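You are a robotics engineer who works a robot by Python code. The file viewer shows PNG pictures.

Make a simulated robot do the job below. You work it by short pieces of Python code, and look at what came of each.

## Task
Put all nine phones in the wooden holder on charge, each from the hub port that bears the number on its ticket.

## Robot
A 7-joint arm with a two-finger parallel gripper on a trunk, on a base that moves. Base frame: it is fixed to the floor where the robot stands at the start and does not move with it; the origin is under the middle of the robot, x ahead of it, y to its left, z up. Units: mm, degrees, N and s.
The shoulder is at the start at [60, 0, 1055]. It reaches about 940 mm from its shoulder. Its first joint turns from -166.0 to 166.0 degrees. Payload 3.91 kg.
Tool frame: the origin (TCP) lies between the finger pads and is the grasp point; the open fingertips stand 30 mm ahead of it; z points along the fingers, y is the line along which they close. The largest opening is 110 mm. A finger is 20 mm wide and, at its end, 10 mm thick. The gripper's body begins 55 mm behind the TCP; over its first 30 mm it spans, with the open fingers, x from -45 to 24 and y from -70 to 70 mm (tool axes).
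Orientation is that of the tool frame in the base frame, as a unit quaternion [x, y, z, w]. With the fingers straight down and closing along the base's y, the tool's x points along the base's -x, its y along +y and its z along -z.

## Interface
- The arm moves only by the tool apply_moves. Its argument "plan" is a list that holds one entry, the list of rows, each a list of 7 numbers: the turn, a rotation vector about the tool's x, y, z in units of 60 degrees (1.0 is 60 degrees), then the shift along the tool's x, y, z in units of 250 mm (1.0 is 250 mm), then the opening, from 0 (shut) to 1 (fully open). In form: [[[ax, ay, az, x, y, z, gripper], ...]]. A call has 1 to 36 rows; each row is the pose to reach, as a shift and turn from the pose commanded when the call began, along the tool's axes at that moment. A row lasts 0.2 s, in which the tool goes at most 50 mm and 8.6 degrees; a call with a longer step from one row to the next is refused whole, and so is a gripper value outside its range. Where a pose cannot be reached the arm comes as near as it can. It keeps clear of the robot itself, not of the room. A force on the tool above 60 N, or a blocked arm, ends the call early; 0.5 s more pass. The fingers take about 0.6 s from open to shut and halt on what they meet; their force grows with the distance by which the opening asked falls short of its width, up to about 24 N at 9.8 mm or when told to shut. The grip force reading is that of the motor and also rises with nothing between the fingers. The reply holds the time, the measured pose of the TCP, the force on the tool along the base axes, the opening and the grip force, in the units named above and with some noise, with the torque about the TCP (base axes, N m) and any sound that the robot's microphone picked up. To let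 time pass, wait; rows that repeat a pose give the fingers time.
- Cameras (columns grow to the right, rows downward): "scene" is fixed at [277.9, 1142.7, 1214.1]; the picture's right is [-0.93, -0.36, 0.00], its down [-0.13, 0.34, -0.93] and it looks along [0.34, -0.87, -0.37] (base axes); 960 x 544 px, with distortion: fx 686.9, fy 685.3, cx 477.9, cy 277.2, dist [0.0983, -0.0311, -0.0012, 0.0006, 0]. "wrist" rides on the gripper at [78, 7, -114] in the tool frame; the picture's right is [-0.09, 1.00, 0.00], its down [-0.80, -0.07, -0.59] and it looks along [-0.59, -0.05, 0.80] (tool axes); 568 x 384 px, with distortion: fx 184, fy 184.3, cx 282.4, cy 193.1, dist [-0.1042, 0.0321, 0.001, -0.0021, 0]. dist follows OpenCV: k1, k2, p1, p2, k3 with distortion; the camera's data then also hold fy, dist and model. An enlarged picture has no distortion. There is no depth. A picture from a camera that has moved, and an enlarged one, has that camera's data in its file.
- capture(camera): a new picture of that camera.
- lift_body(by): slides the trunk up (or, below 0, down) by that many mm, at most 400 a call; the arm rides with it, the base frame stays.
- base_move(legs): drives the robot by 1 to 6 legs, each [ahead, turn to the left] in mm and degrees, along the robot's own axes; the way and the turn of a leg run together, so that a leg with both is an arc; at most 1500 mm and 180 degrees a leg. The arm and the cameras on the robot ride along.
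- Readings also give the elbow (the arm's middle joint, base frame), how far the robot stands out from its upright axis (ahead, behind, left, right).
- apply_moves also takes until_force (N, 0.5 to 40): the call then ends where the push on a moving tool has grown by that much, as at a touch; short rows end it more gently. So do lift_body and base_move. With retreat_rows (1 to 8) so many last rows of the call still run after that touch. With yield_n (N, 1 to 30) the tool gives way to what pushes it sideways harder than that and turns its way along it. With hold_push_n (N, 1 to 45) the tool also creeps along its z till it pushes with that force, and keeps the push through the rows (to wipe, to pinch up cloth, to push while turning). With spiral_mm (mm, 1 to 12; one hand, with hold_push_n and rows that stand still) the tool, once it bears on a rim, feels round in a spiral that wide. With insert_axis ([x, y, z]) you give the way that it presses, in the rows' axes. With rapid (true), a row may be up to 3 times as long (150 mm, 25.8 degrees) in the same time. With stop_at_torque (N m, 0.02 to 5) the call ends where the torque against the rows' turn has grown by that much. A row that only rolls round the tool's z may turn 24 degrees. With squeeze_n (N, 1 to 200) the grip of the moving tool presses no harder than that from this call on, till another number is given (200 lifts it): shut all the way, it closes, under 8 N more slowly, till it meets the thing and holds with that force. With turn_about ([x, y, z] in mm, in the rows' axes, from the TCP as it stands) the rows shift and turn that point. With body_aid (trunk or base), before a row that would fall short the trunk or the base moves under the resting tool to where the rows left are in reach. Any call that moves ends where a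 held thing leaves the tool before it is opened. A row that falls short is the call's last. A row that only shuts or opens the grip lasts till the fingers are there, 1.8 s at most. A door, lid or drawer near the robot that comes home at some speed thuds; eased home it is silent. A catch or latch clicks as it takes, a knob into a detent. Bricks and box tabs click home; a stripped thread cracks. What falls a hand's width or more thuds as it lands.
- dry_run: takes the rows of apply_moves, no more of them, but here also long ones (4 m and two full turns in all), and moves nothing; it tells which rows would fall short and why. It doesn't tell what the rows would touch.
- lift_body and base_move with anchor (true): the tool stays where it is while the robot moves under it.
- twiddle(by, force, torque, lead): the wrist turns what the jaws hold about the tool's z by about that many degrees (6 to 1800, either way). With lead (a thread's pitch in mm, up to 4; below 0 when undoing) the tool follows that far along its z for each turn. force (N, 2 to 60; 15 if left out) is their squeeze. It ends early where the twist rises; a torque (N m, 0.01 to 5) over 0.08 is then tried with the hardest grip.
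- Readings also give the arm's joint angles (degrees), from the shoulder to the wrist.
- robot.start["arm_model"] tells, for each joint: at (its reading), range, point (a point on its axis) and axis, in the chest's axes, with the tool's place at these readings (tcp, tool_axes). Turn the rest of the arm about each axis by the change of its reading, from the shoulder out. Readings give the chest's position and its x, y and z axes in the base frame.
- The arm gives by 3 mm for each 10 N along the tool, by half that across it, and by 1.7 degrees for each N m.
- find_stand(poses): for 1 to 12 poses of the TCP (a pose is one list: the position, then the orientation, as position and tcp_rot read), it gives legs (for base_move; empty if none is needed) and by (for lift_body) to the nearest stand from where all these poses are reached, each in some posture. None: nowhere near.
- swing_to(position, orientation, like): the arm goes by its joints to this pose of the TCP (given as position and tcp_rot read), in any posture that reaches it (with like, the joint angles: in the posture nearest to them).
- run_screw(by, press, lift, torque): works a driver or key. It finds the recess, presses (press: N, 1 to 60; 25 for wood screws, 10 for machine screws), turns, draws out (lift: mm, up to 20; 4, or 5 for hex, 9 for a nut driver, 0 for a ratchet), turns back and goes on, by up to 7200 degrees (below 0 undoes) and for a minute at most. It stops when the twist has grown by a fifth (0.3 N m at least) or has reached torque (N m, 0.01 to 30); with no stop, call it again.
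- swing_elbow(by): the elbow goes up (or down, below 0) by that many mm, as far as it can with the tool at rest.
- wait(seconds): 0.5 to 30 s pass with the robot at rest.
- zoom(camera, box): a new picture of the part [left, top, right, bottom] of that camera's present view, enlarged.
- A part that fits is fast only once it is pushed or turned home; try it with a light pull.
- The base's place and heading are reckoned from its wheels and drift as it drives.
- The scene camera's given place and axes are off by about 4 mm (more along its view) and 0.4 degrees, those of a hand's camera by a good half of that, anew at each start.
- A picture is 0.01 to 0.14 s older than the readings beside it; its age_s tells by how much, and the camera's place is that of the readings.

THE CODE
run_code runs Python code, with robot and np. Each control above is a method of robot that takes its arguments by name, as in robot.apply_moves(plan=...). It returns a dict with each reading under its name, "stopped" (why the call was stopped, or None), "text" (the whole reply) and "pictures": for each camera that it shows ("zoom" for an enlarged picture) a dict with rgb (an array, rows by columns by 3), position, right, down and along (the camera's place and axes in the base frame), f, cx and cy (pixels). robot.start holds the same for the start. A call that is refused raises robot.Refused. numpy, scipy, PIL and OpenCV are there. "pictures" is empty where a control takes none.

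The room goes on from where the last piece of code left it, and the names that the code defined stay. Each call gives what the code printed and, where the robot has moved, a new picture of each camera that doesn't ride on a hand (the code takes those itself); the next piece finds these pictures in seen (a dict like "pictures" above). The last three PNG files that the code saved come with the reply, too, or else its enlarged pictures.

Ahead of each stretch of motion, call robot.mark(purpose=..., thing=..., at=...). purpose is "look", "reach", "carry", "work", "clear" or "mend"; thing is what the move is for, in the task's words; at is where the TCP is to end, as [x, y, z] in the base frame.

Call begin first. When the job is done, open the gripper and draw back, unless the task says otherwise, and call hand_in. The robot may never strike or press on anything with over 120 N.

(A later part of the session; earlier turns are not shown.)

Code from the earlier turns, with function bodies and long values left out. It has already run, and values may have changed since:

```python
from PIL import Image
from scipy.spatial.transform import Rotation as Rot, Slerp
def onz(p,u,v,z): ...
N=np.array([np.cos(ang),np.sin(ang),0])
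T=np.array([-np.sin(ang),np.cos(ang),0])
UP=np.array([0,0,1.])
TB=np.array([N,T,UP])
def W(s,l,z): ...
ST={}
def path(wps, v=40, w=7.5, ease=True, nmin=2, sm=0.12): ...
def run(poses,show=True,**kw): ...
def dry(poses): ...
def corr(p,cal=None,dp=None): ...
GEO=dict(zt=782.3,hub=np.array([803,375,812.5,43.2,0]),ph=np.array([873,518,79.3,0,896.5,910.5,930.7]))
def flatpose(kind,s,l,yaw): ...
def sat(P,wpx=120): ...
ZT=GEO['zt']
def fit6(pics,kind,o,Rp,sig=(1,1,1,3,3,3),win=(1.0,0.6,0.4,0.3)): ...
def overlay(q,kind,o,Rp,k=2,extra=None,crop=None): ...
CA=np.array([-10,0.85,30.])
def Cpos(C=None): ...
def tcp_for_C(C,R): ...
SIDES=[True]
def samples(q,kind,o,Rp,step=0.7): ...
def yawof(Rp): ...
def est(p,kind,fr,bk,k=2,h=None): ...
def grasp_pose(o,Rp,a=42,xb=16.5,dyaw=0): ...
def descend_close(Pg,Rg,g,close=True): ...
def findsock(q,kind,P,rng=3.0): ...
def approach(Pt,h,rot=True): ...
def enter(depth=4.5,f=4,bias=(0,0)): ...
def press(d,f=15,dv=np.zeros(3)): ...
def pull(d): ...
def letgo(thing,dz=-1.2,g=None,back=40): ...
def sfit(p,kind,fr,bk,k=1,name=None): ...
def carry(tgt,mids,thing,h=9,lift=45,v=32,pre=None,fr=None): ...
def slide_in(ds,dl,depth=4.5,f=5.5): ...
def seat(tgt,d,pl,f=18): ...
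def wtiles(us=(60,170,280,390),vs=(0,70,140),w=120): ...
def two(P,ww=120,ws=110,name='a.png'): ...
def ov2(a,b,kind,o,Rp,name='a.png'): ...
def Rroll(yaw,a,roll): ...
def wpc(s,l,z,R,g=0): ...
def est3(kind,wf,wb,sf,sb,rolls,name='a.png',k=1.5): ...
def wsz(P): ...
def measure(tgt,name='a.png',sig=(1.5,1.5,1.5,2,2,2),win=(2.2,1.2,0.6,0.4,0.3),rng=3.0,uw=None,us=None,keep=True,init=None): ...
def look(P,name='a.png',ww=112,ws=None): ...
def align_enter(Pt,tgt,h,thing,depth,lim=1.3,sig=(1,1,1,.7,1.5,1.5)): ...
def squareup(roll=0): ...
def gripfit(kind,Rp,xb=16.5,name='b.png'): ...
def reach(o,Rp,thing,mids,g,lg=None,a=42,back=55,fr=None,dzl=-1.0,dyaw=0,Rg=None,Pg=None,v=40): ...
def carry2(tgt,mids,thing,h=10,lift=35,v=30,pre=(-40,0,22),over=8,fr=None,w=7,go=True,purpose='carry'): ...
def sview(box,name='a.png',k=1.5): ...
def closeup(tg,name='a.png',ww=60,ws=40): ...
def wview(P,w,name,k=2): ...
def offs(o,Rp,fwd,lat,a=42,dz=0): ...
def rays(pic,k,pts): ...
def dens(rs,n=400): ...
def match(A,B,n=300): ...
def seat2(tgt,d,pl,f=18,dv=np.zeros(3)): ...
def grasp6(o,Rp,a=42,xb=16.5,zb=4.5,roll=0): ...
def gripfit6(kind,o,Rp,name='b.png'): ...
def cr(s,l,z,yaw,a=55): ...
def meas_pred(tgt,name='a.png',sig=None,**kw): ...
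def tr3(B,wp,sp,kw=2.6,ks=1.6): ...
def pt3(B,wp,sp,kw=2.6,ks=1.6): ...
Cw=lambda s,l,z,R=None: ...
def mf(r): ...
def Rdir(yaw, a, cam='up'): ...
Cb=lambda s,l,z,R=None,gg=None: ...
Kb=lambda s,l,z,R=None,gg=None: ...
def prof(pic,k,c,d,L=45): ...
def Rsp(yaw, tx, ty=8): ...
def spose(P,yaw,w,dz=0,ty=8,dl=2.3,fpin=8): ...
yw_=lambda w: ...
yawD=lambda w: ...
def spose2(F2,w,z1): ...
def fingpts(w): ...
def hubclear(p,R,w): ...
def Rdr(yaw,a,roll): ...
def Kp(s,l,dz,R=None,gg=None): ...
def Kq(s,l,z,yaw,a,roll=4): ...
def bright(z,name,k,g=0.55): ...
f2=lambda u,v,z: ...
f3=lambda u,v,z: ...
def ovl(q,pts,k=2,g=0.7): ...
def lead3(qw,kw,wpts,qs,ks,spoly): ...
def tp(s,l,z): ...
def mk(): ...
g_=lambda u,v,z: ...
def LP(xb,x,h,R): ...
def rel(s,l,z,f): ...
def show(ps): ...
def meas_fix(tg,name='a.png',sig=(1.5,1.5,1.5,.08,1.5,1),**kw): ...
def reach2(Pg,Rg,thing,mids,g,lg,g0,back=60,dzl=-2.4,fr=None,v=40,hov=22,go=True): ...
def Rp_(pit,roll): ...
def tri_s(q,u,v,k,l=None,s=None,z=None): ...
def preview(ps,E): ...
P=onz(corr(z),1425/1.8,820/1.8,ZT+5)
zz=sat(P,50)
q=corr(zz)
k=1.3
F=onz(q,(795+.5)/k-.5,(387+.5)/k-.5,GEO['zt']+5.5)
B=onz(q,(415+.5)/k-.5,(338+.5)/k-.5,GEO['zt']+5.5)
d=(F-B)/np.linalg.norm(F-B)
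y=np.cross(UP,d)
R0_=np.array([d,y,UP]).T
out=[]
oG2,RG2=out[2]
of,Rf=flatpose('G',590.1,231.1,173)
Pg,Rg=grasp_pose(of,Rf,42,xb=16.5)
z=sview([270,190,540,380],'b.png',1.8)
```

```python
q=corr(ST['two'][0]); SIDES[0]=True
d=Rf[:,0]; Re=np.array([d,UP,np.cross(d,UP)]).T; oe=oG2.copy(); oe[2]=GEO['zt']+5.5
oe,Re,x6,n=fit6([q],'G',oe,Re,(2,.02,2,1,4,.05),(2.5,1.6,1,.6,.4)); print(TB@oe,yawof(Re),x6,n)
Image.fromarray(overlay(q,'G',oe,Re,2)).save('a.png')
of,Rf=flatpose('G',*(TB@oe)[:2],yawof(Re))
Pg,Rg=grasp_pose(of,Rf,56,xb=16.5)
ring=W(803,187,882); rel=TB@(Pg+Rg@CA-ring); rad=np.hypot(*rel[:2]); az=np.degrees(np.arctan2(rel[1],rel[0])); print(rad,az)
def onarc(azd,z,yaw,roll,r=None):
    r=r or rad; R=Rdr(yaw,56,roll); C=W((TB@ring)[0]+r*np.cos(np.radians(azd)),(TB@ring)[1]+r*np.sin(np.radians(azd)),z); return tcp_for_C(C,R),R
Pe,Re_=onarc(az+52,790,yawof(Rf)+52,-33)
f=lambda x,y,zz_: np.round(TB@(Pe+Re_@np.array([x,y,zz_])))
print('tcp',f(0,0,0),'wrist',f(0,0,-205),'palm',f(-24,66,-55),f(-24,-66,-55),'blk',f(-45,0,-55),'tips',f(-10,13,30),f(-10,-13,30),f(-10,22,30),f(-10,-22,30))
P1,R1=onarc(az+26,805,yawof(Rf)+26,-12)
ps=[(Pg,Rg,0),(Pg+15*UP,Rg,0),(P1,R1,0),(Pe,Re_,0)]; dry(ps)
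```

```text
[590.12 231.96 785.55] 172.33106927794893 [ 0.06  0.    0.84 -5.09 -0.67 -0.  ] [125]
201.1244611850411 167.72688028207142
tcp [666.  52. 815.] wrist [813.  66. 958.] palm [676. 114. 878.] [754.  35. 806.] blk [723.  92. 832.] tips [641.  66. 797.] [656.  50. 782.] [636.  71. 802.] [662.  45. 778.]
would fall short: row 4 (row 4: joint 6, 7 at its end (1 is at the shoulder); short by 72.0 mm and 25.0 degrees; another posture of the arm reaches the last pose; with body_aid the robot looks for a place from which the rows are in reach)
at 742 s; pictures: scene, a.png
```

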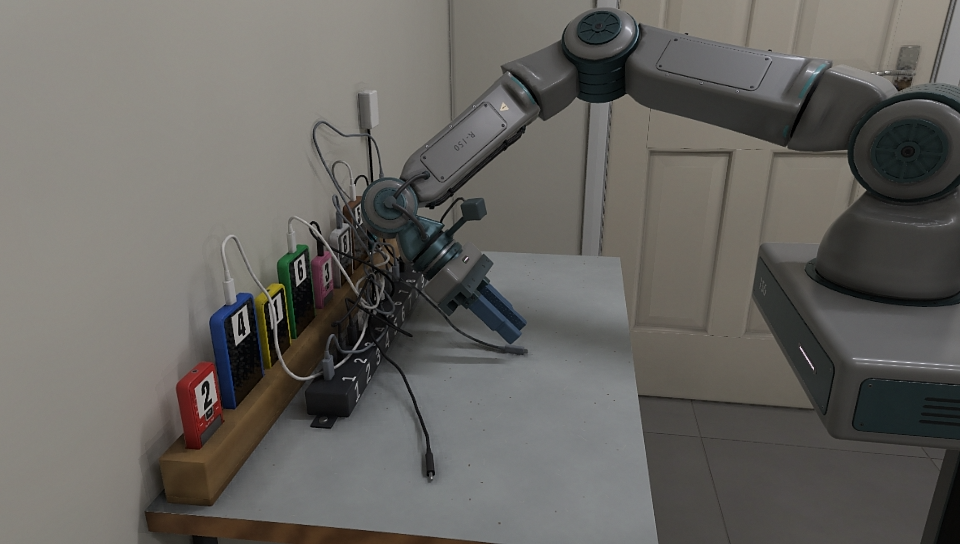

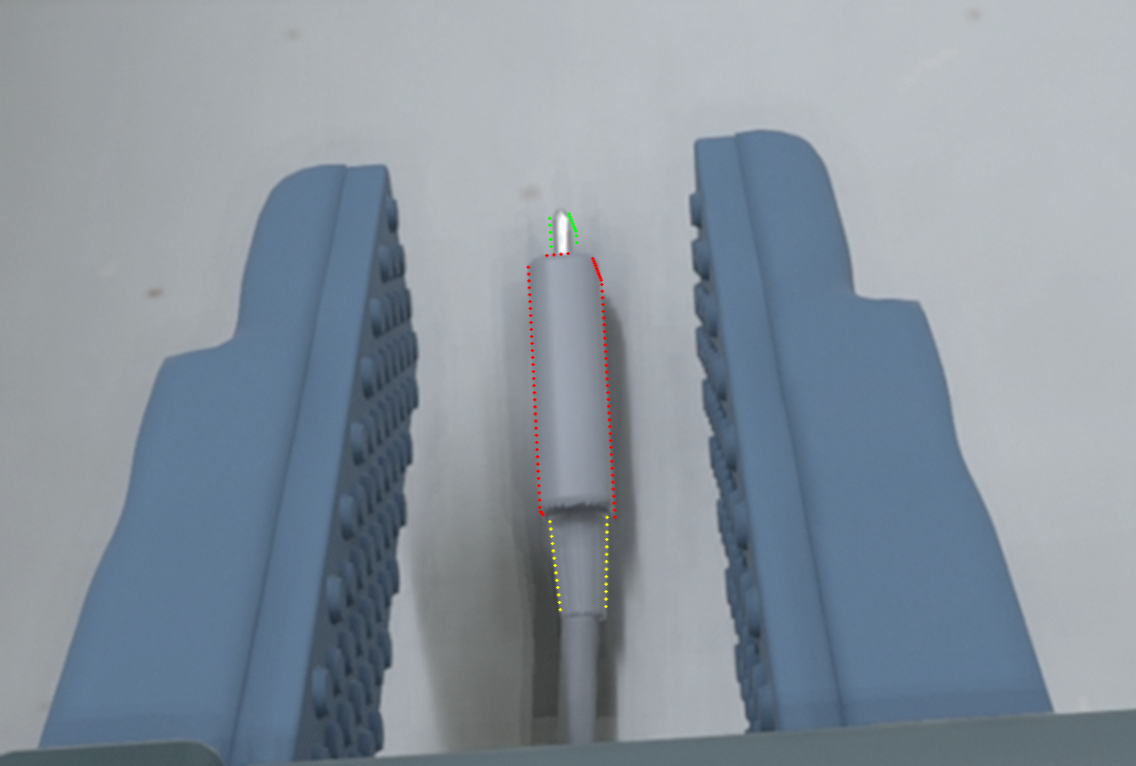

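```python
Pe,Re_=onarc(az-40,790,yawof(Rf)-42,33,r=203)
f=lambda x,y,zz_: np.round(TB@(Pe+Re_@np.array([x,y,zz_])))
print('tcp',f(0,0,0),'wrist',f(0,0,-205),'palm',f(-24,66,-55),f(-24,-66,-55),'blk',f(-45,0,-55),'tips',f(-10,13,30),f(-10,-13,30),f(-10,22,30),f(-10,-22,30))
P1,R1=onarc(az-20,812,yawof(Rf)-21,14,r=208)
P3,R3=onarc(az-40,780,yawof(Rf)-42,0,r=203)
f=lambda x,y,zz_: np.round(TB@(P3+R3@np.array([x,y,zz_])))
print('tcp',f(0,0,0),'wrist',f(0,0,-205),'palm',f(-24,66,-55),f(-24,-66,-55),'blk',f(-45,0,-55),f(-45,0,-85))
ps=[(Pg,Rg,0),(Pg+15*UP,Rg,0),(P1,R1,0),(Pe,Re_,0),(P3,R3,0)]; dry(ps)
qs=corr(z)
print('B2 leg',[tri_s(qs,u,v,1.8,z=zz_) for u,v,zz_ in ((745,855,790),(745,855,805),(820,920,783),(860,975,783))])
print('B1 loop tip',[tri_s(qs,897,752,1.8,l=l) for l in (240,270,300)])
```

```text
tcp [696. 351. 816.] wrist [841. 324. 959.] palm [785. 360. 807.] [700. 288. 879.] blk [749. 307. 833.] tips [687. 354. 783.] [670. 340. 798.] [692. 359. 778.] [664. 335. 802.]
tcp [684. 341. 810.] wrist [758. 253. 980.] palm [767. 345. 843.] [666. 259. 843.] blk [728. 289. 831.] [739. 276. 856.]
every row is in reach
B2 leg [array([769., 277., 790.]), array([761., 304., 805.]), array([745., 295., 783.]), array([729., 320., 783.])]
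B1 loop tip [array([738., 240., 802.]), array([730., 270., 818.]), array([723., 300., 833.])]
at 742 s; pictures: scene
```

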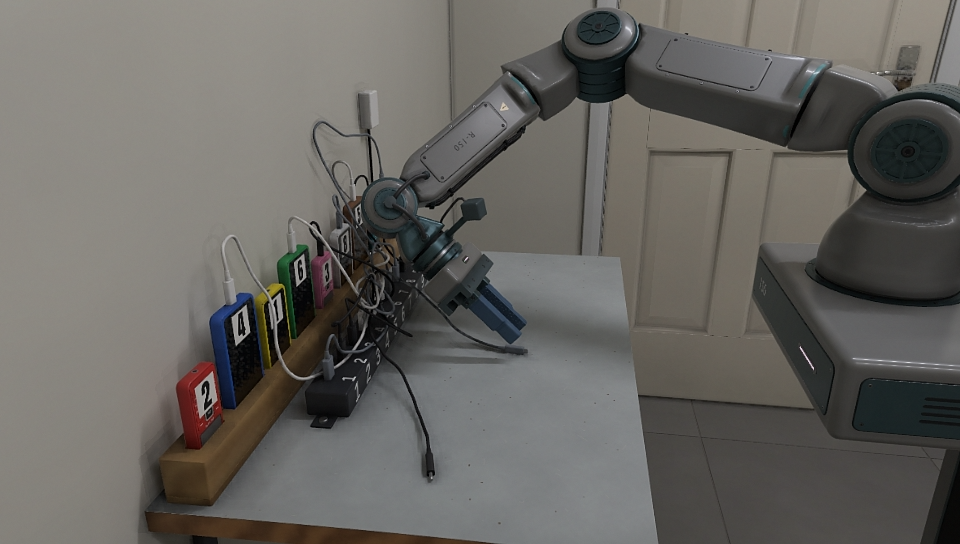

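```python
def onarc(azd,z,yaw,roll,r=None,a=56):
    r=r or rad; R=Rdr(yaw,a,roll); C=W((TB@ring)[0]+r*np.cos(np.radians(azd)),(TB@ring)[1]+r*np.sin(np.radians(azd)),z); return tcp_for_C(C,R),R
def body(P,R):
    f=lambda x,y,zz_: np.round(TB@(P+R@np.array([x,y,zz_])))
    print('tcp',f(0,0,0),'wrist',f(0,0,-205),'palm',f(-24,66,-55),f(-24,-66,-55),f(-24,66,-115),f(-24,-66,-115),'blk',f(-45,0,-55),'tips',f(-10,13,30),f(-10,-13,30),f(-10,22,30),f(-10,-22,30))
A_=68
Pg,Rg=grasp_pose(of,Rf,A_,xb=19); rad=np.hypot(*(TB@(Pg+Rg@CA-ring))[:2]); print(rad); body(Pg,Rg)
Pe,Re_=onarc(az-30,792,yawof(Rf)-26,36,r=rad+3,a=A_); body(Pe,Re_)
P1,R1=onarc(az-15,805,yawof(Rf)-13,16,r=rad+3,a=A_)
P3,R3=onarc(az-30,780,yawof(Rf)-26,0,r=rad+3,a=52); body(P3,R3)
ps=[(Pg,Rg,0),(Pg+15*UP,Rg,0),(P1,R1,0),(Pe,Re_,0),(P3,R3,0)]; dry(ps)
sc=robot.capture(camera='scene')['pictures']['scene']; sc['cam']='scene'
z2=sview([370,330,470,500],'b.png',1.2)
```

```text
198.6326300280321
tcp [611. 228. 811.] wrist [ 687.  218. 1001.] palm [662. 288. 853.] [644. 157. 853.] [684. 285. 909.] [667. 154. 909.] blk [673. 220. 845.] tips [611. 241. 780.] [607. 216. 780.] [612. 250. 780.] [606. 207. 780.]
tcp [665. 336. 818.] wrist [791. 387. 972.] palm [744. 378. 813.] [685. 289. 891.] [781. 392. 858.] [722. 304. 936.] blk [728. 319. 846.] tips [659. 331. 785.] [648. 313. 800.] [663. 337. 780.] [644. 307. 805.]
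tcp [662. 316. 810.] wrist [767. 246. 971.] palm [743. 342. 838.] [669. 232. 838.] [773. 321. 886.] [700. 211. 886.] blk [720. 278. 825.] tips [661. 333. 780.] [646. 311. 780.] [666. 340. 780.] [641. 304. 780.]
every row is in reach
at 742 s; pictures: scene, b.png
```

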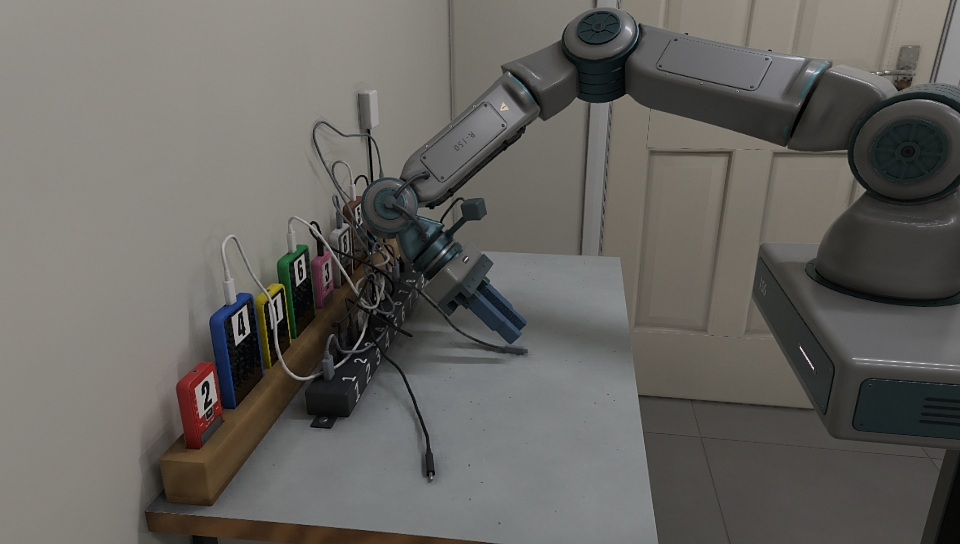

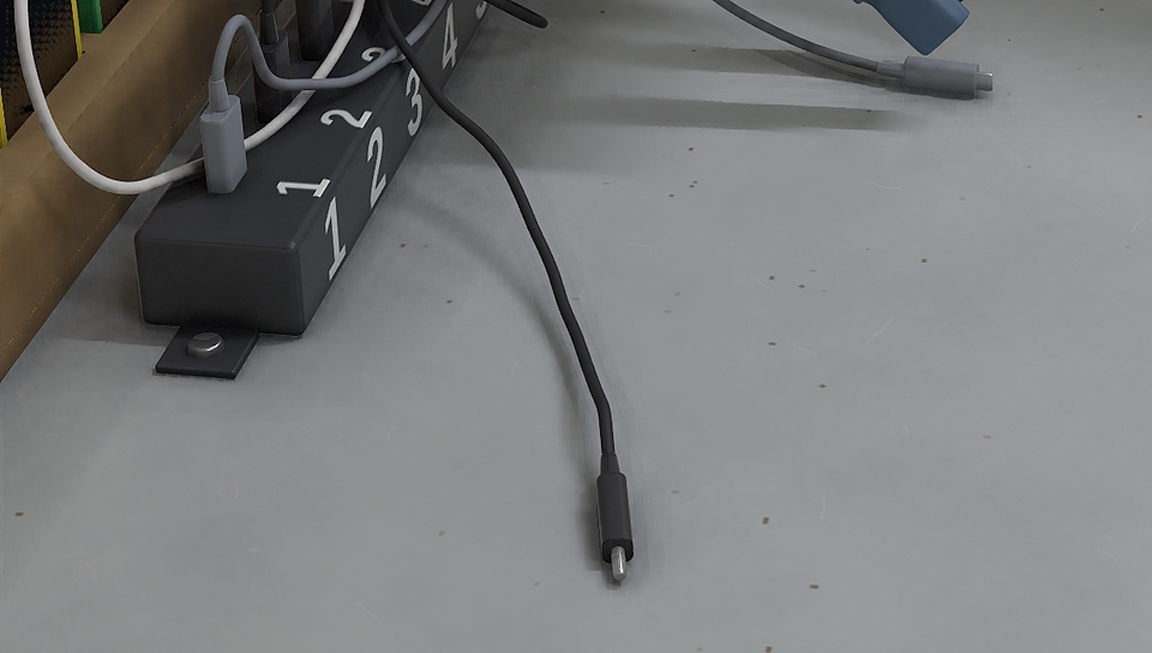

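```python
A_=80
Pg,Rg=grasp_pose(of,Rf,A_,xb=21); rad=np.hypot(*(TB@(Pg+Rg@CA-ring))[:2]); body(Pg,Rg)
Pe,Re_=onarc(az-30,792,yawof(Rf)-26,36,r=rad+3,a=A_); body(Pe,Re_)
P1,R1=onarc(az-15,803,yawof(Rf)-13,16,r=rad+3,a=A_)
robot.mark(purpose='mend',thing="small plug of the lead from port 1, standing on its edge",at=Pg.tolist())
ps=path([(Pg+14*UP,Rg,.18),(Pg+3.0*UP,Rg,.18)],v=6,w=7.5)
d=dry(ps+[(Pg+15*UP,Rg,0),(P1,R1,0),(Pe,Re_,0)])
if d['text'].startswith('every'):
    r=run(ps); print('C',TB@Cpos())
    a=wview(oe-12*Rf[:,0],110,'a.png',1.5)
```

```text
tcp [606. 229. 811.] wrist [ 642.  224. 1013.] palm [648. 290. 861.] [630. 159. 861.] [658. 289. 920.] [641. 158. 920.] blk [660. 222. 857.] tips [613. 241. 780.] [609. 215. 780.] [614. 250. 780.] [608. 207. 780.]
tcp [661. 339. 818.] wrist [757. 418. 981.] palm [735. 389. 819.] [676. 300. 897.] [763. 412. 867.] [703. 323. 945.] blk [721. 331. 855.] tips [661. 329. 785.] [649. 312. 800.] [665. 336. 780.] [645. 306. 805.]
every row is in reach
stop: None | tcp [607.64 228.79 811.83] | F [-0.11 -0.49  0.  ] | gw 20.3 0.1 | q [  37.   59.   53.  111.  124.  -54. -125.] | t 744.5
   > joints allow a turn about the tool's z of: [320.0, -50.0]
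C [612.35 228.9  780.55]
at 744 s; pictures: scene, a.png
```

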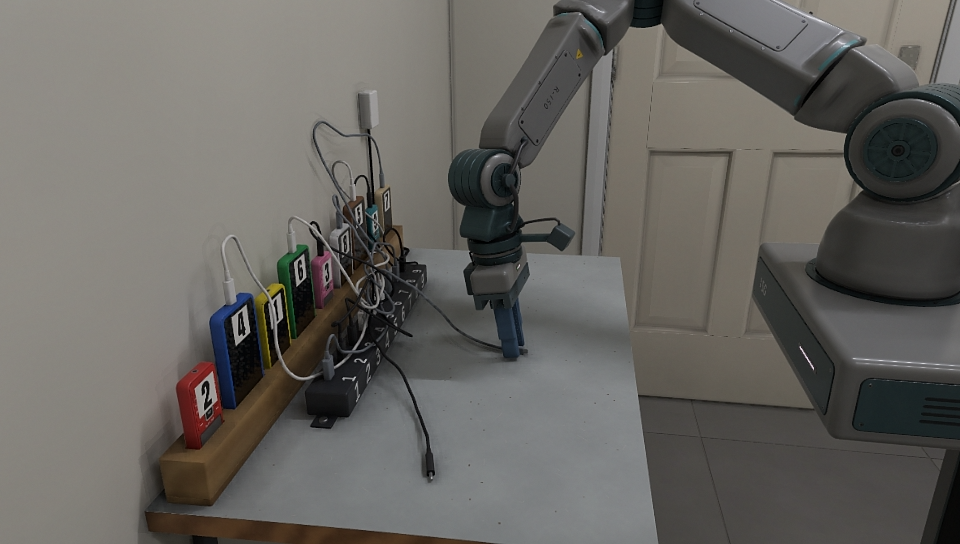

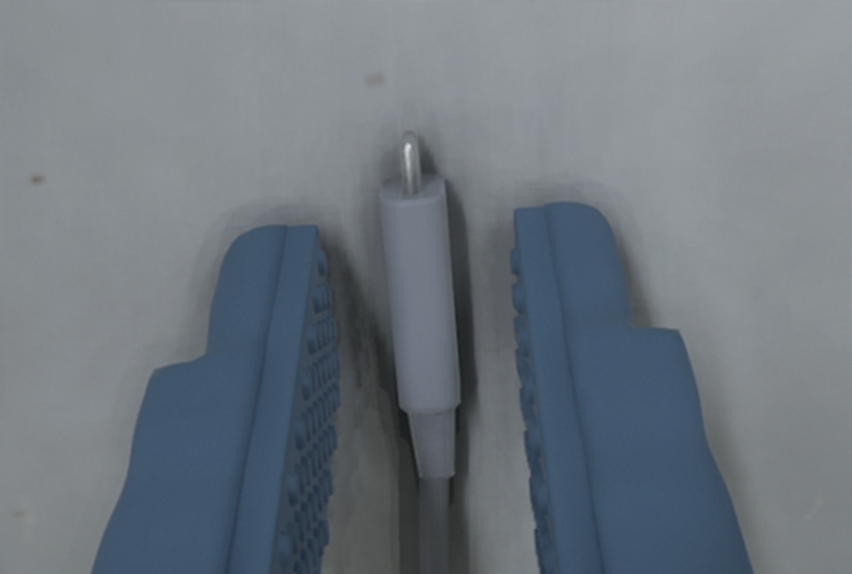

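```python
p0,R0_=ST['p'].copy(),ST['R'].copy()
r=run([(p0+3*UP,R0_,0)]*2)
if 4<ST['gw']<8:
    Pe,Re_=onarc(az-30,794,yawof(Rf)-26,36,r=rad+3,a=A_)
    robot.mark(purpose='mend',thing="small plug of the lead from port 1: lay it flat",at=Pe.tolist())
    ps=path([(ST['p']+8*UP,R0_,0),(P1,R1,0),(Pe+4*UP,Re_,0),(Pe,Re_,0)],v=22,w=7)
    r=run(ps); print('C',TB@Cpos())
    r=run([(ST['p'],ST['R'],.17)]*2)
    a,b=two(Cpos(),110,60,'a.png')
    z=sview([270,190,540,420],'b.png',1.6)
```

```text
stop: None | tcp [607.07 228.08 815.29] | F [-0.48 -0.3  -0.9 ] | gw 6.1 24.0 | q [  37.   59.   53.  111.  124.  -54. -125.] | t 745.2
   > joints allow a turn about the tool's z of: [320.0, -50.0]
stop: None | tcp [661.93 340.37 819.64] | F [-0.37  0.6   0.  ] | gw 6.1 24.6 | q [  2.  69.  41.  74. 136. -91. -96.] | t 747.4
   > joints allow a turn about the tool's z of: [280.0, -80.0]
C [655.98 323.1  793.81]
stop: None | tcp [661.95 340.31 819.3 ] | F [ 0.58  0.28 -0.1 ] | gw 18.9 0.1 | q [  2.  70.  41.  74. 136. -91. -96.] | t 748.2
   > mean force: [-0.13, 0.17, 0.39]
   > joints allow a turn about the tool's z of: [280.0, -80.0]
at 748 s; pictures: scene, a.png, b.png
```

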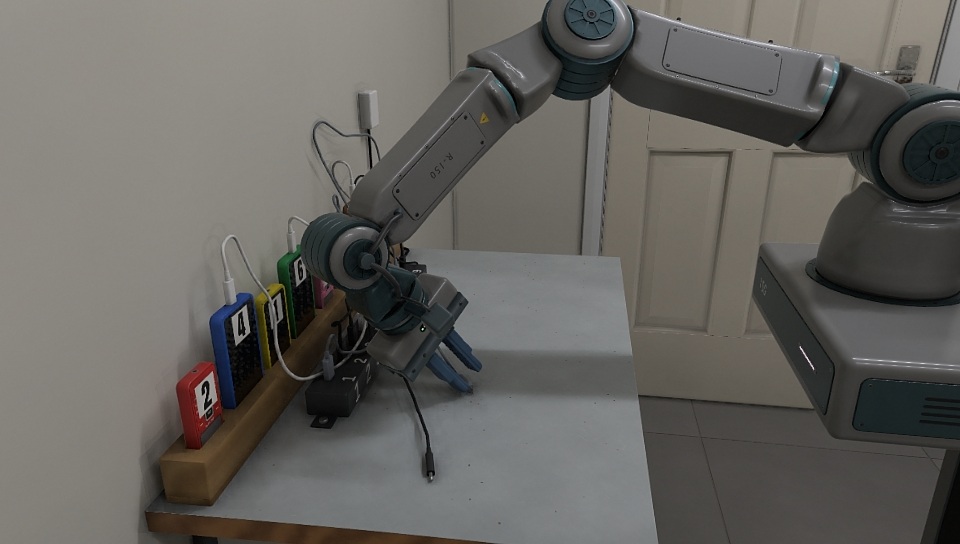

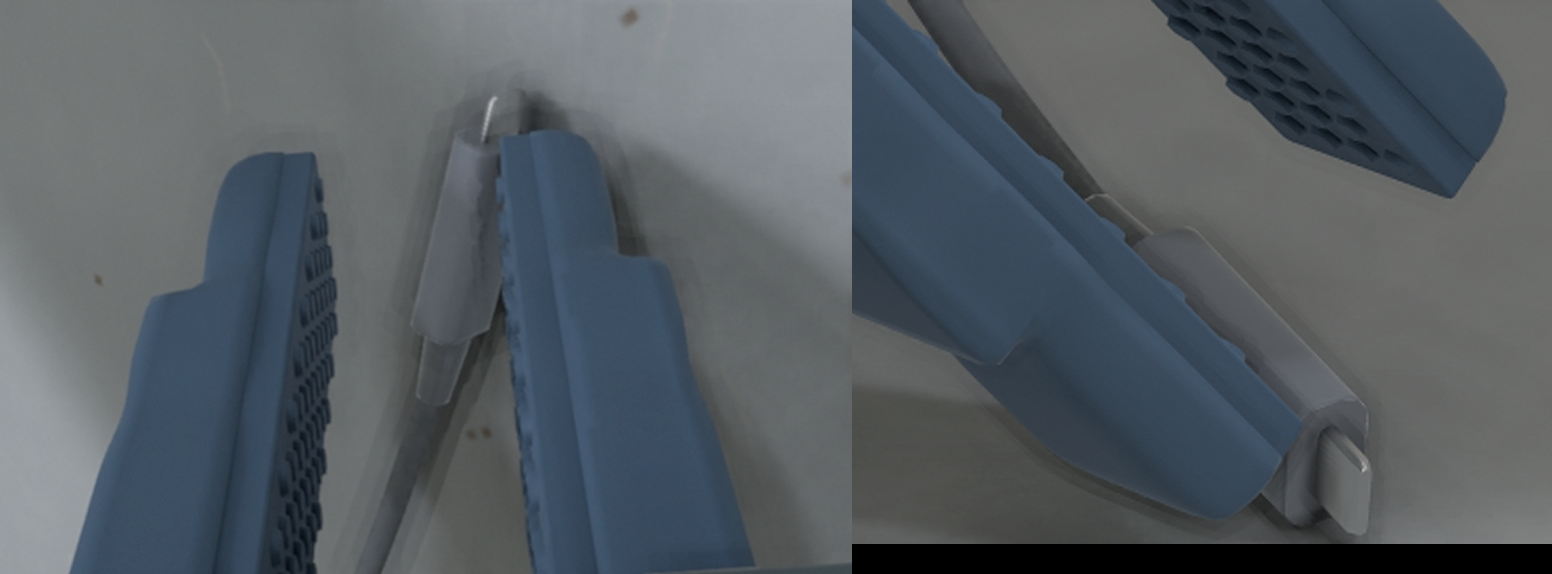

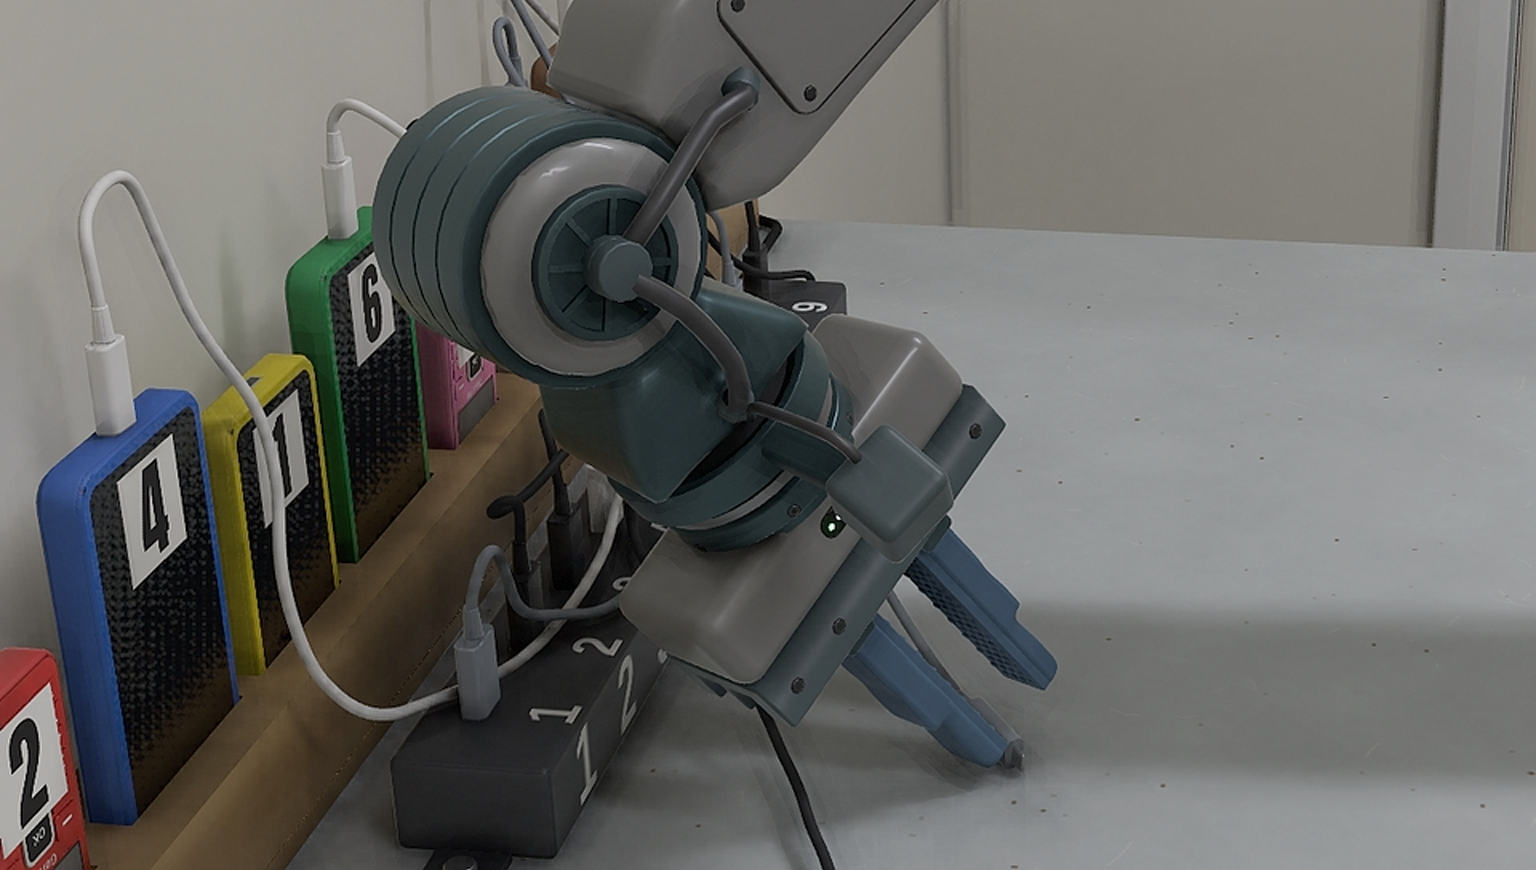

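```python
o,Rp=est3('G',(505,103),(440,342),(1358,495),(1160,270),(60,90,120),'a.png')
```

```text
60 [-0.94 -0.74 -0.84 28.2   0.76  0.85] [94, 83]
90 [-1.07 -1.18 -0.44 -1.67  1.01  0.54] [94, 84]
120 [ 3.05 12.44  0.24 -1.98  0.37 10.12] [55, 50]
len 31.810805102147217 shift [ 1.48  0.57 -0.55] o [646.26 335.58 784.3 ] yaw 129.63075197400835 pitch -6.032994837142776 roll 88.4433703971516
at 748 s; pictures: a.png
```

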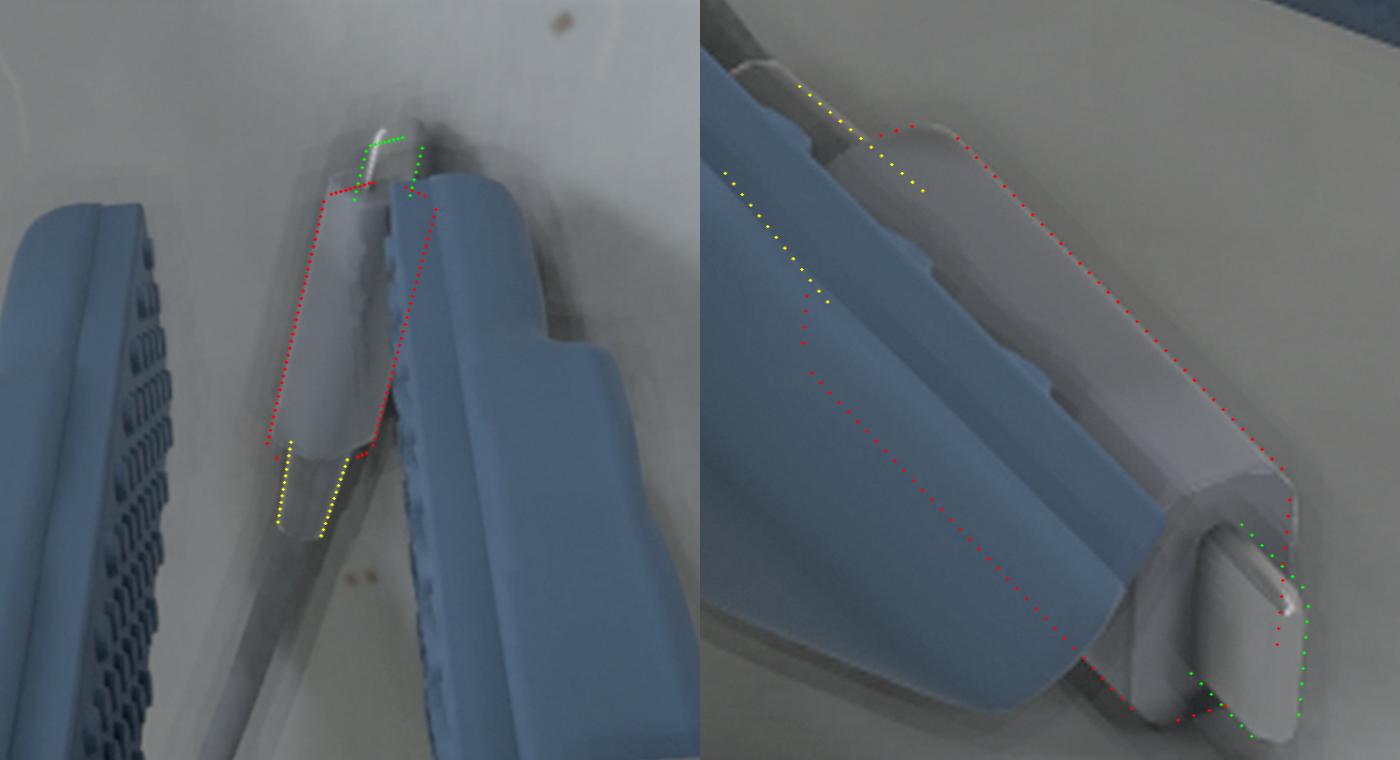

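```python
oe,Re=o,Rp
of,Rf=flatpose('G',*(TB@o)[:2],130); side=np.cos(np.radians(45))*N+np.sin(np.radians(45))*T
Pg,Rg=grasp_pose(of,Rf,66,xb=18); p0,R0_=ST['p'].copy(),ST['R'].copy()
ps=path([(p0+5*side+2*UP,R0_,.2),(Pg+5*side+16*UP,Slerp([0,1],Rot.from_matrix([R0_,Rg]))(.5).as_matrix(),.22),(Pg+2*side+16*UP,Rg,.22)],v=5,w=7)
for p,R,g in ps: body(p,R)
d=dry(ps)
if d['text'].startswith('every'):
    r=run(ps)
    a,b=two(oe-12*Rf[:,0],110,60,'a.png')
    z=sview([270,190,540,420],'b.png',1.6)
```

```text
tcp [663. 342. 820.] wrist [758. 420. 984.] palm [737. 392. 822.] [677. 303. 899.] [765. 415. 870.] [705. 326. 947.] blk [723. 334. 858.] tips [663. 332. 787.] [651. 315. 802.] [667. 338. 782.] [647. 309. 808.]
tcp [664. 341. 821.] wrist [759. 415. 987.] palm [739. 391. 825.] [677. 301. 900.] [766. 412. 874.] [705. 323. 948.] blk [724. 332. 859.] tips [664. 333. 788.] [652. 315. 803.] [668. 339. 783.] [648. 309. 808.]
tcp [665. 339. 823.] wrist [758. 403. 993.] palm [740. 386. 830.] [675. 295. 899.] [768. 405. 880.] [703. 314. 949.] blk [723. 327. 861.] tips [665. 332. 789.] [652. 314. 803.] [669. 339. 784.] [648. 308. 807.]
tcp [664. 335. 824.] wrist [ 756.  384. 1000.] palm [741. 379. 836.] [671. 286. 898.] [768. 393. 887.] [698. 300. 949.] blk [721. 318. 863.] tips [665. 330. 790.] [651. 312. 802.] [670. 336. 786.] [647. 305. 806.]
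tcp [664. 330. 825.] wrist [ 752.  365. 1007.] palm [742. 371. 841.] [667. 276. 896.] [768. 381. 894.] [693. 287. 949.] blk [719. 309. 864.] tips [665. 328. 791.] [650. 309. 801.] [670. 334. 787.] [645. 303. 805.]
tcp [663. 326. 826.] wrist [ 748.  346. 1012.] palm [742. 362. 847.] [663. 268. 893.] [767. 368. 901.] [688. 273. 947.] blk [717. 301. 865.] tips [665. 326. 792.] [650. 307. 801.] [671. 332. 789.] [644. 301. 804.]
tcp [663. 323. 827.] wrist [ 743.  326. 1015.] palm [742. 354. 852.] [658. 260. 889.] [766. 355. 908.] [681. 261. 945.] blk [714. 293. 865.] tips [666. 325. 793.] [649. 307. 800.] [672. 332. 790.] [643. 300. 803.]
tcp [662. 322. 827.] wrist [ 735.  304. 1018.] palm [742. 347. 858.] [652. 254. 884.] [763. 342. 913.] [674. 249. 940.] blk [710. 285. 864.] tips [666. 326. 793.] [649. 308. 799.] [673. 333. 792.] [643. 302. 800.]
tcp [661. 321. 827.] wrist [ 727.  283. 1018.] palm [741. 339. 862.] [646. 249. 877.] [760. 328. 918.] [665. 238. 933.] blk [707. 279. 862.] tips [667. 329. 794.] [649. 311. 797.] [674. 335. 793.] [642. 305. 798.]
tcp [661. 321. 827.] wrist [ 718.  265. 1016.] palm [740. 332. 866.] [641. 245. 871.] [757. 316. 921.] [658. 229. 926.] blk [703. 274. 860.] tips [668. 330. 795.] [649. 313. 796.] [675. 336. 795.] [642. 307. 796.]
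tcp [661. 320. 827.] wrist [ 714.  256. 1014.] palm [740. 329. 867.] [638. 244. 867.] [755. 310. 922.] [654. 225. 922.] blk [701. 272. 859.] tips [669. 331. 796.] [649. 314. 796.] [675. 337. 796.] [642. 309. 796.]
every row is in reach
stop: None | tcp [660.91 319.44 827.88] | F [ 1.12 -0.05  0.4 ] | gw 24.3 0.1 | q [ 31.  67.  57.  95. 142. -57. -95.] | t 750.9
   > joints allow a turn about the tool's z of: [280.0, -90.0]
at 751 s; pictures: scene, a.png, b.png
```

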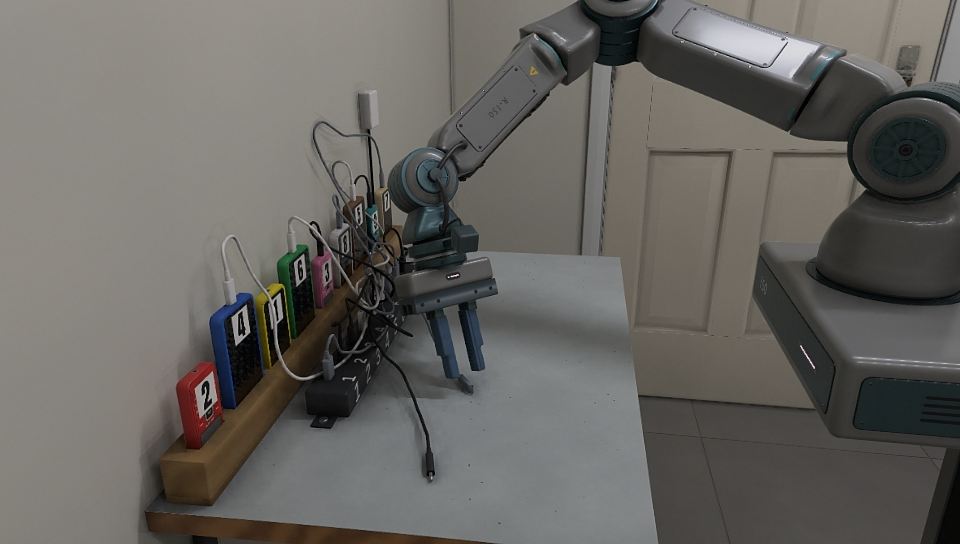

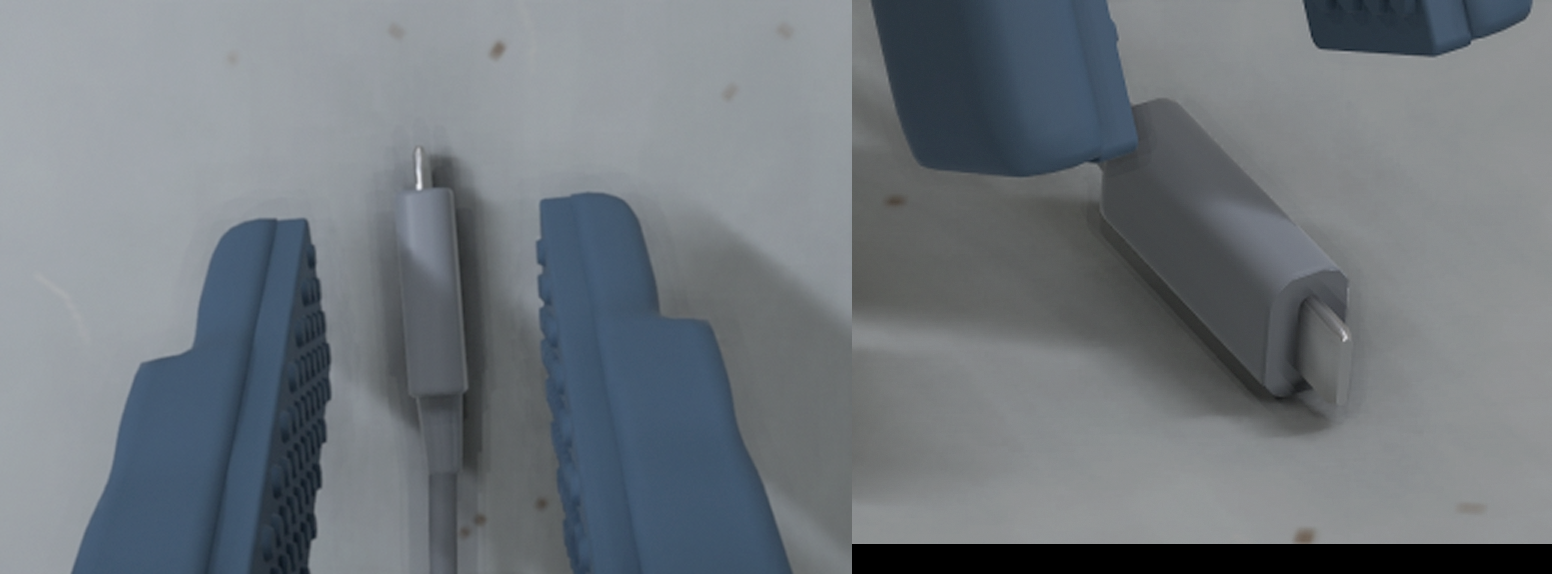

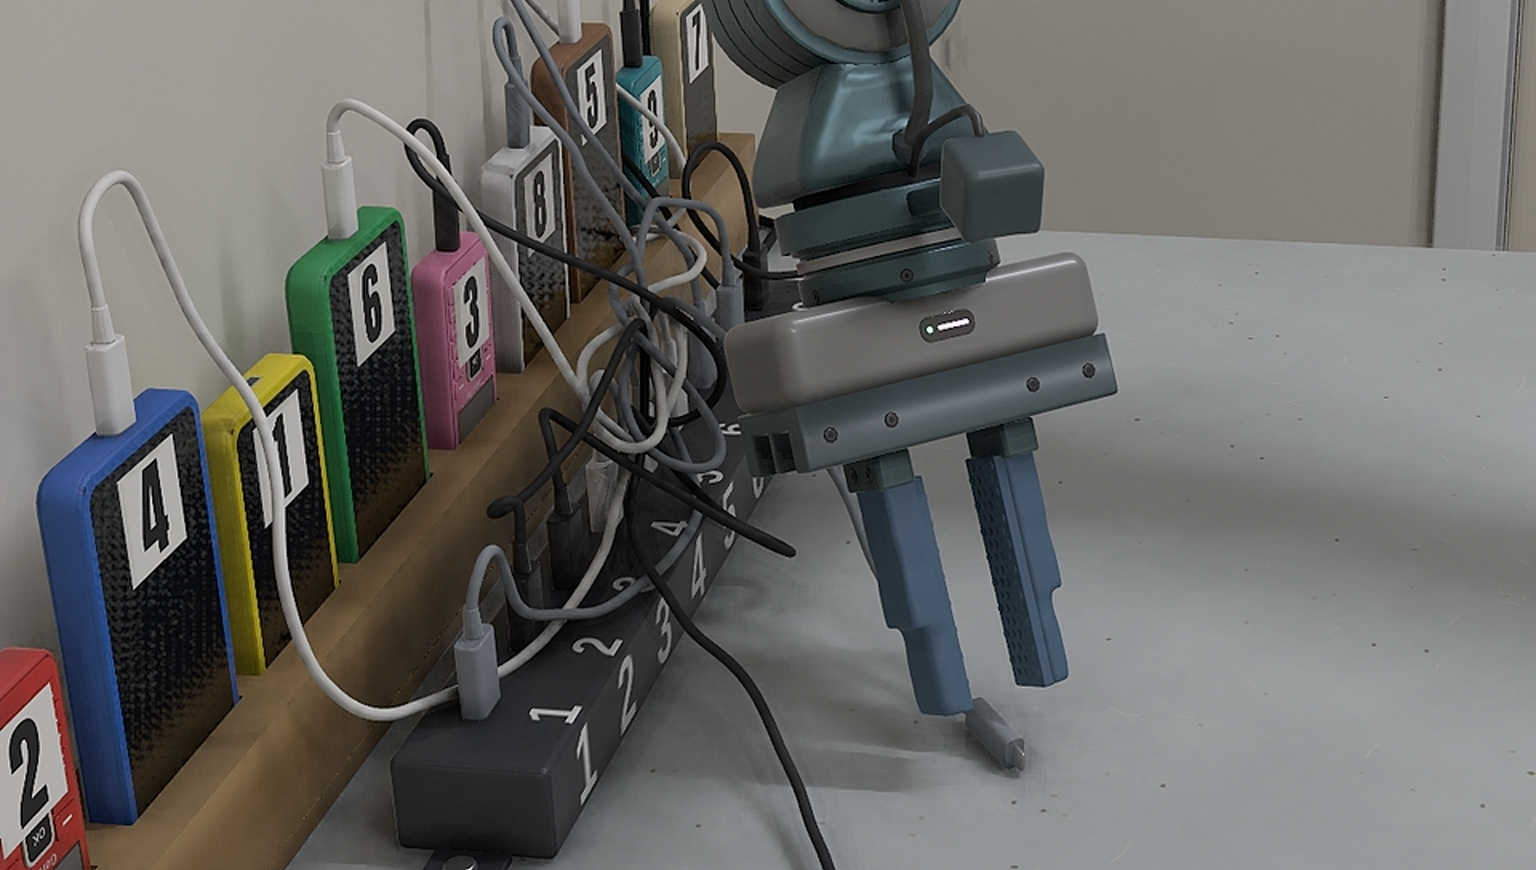

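```python
o,Rp=est3('G',(420,150),(437,392),(1345,370),(1140,160),(75,90,105),'a.png')
b=sat(o-8*Rp[:,0]+6*UP,34); bright(b,'b.png',1.4,0.6)
import re
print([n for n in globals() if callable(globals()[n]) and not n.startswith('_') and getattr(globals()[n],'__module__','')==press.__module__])
```

```text
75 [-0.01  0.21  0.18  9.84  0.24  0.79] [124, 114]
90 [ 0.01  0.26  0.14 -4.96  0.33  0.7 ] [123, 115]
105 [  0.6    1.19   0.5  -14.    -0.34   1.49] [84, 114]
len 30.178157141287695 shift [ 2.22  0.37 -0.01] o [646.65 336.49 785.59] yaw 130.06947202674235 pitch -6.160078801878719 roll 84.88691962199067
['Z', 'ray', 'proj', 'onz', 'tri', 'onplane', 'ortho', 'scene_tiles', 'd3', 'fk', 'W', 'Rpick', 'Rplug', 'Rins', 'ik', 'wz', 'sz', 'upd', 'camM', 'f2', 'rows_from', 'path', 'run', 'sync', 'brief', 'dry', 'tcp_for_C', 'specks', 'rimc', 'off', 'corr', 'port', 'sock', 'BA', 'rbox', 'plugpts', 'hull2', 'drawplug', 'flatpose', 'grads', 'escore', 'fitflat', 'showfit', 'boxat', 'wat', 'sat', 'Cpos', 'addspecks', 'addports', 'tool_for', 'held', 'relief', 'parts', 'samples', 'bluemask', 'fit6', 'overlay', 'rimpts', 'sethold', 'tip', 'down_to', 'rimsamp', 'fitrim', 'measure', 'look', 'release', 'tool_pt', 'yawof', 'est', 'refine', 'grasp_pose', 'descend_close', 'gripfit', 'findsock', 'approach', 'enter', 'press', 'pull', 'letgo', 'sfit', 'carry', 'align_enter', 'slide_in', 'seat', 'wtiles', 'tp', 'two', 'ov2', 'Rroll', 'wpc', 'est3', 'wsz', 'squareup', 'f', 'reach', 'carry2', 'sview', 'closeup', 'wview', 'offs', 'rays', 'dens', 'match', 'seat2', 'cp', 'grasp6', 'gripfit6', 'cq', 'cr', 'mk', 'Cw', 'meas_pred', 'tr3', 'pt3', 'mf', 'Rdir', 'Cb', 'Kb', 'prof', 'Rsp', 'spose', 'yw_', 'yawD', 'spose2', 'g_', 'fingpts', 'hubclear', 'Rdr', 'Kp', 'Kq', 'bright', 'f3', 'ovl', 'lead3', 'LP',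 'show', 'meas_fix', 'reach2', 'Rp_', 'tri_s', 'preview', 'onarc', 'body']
at 751 s; pictures: a.png, b.png
```

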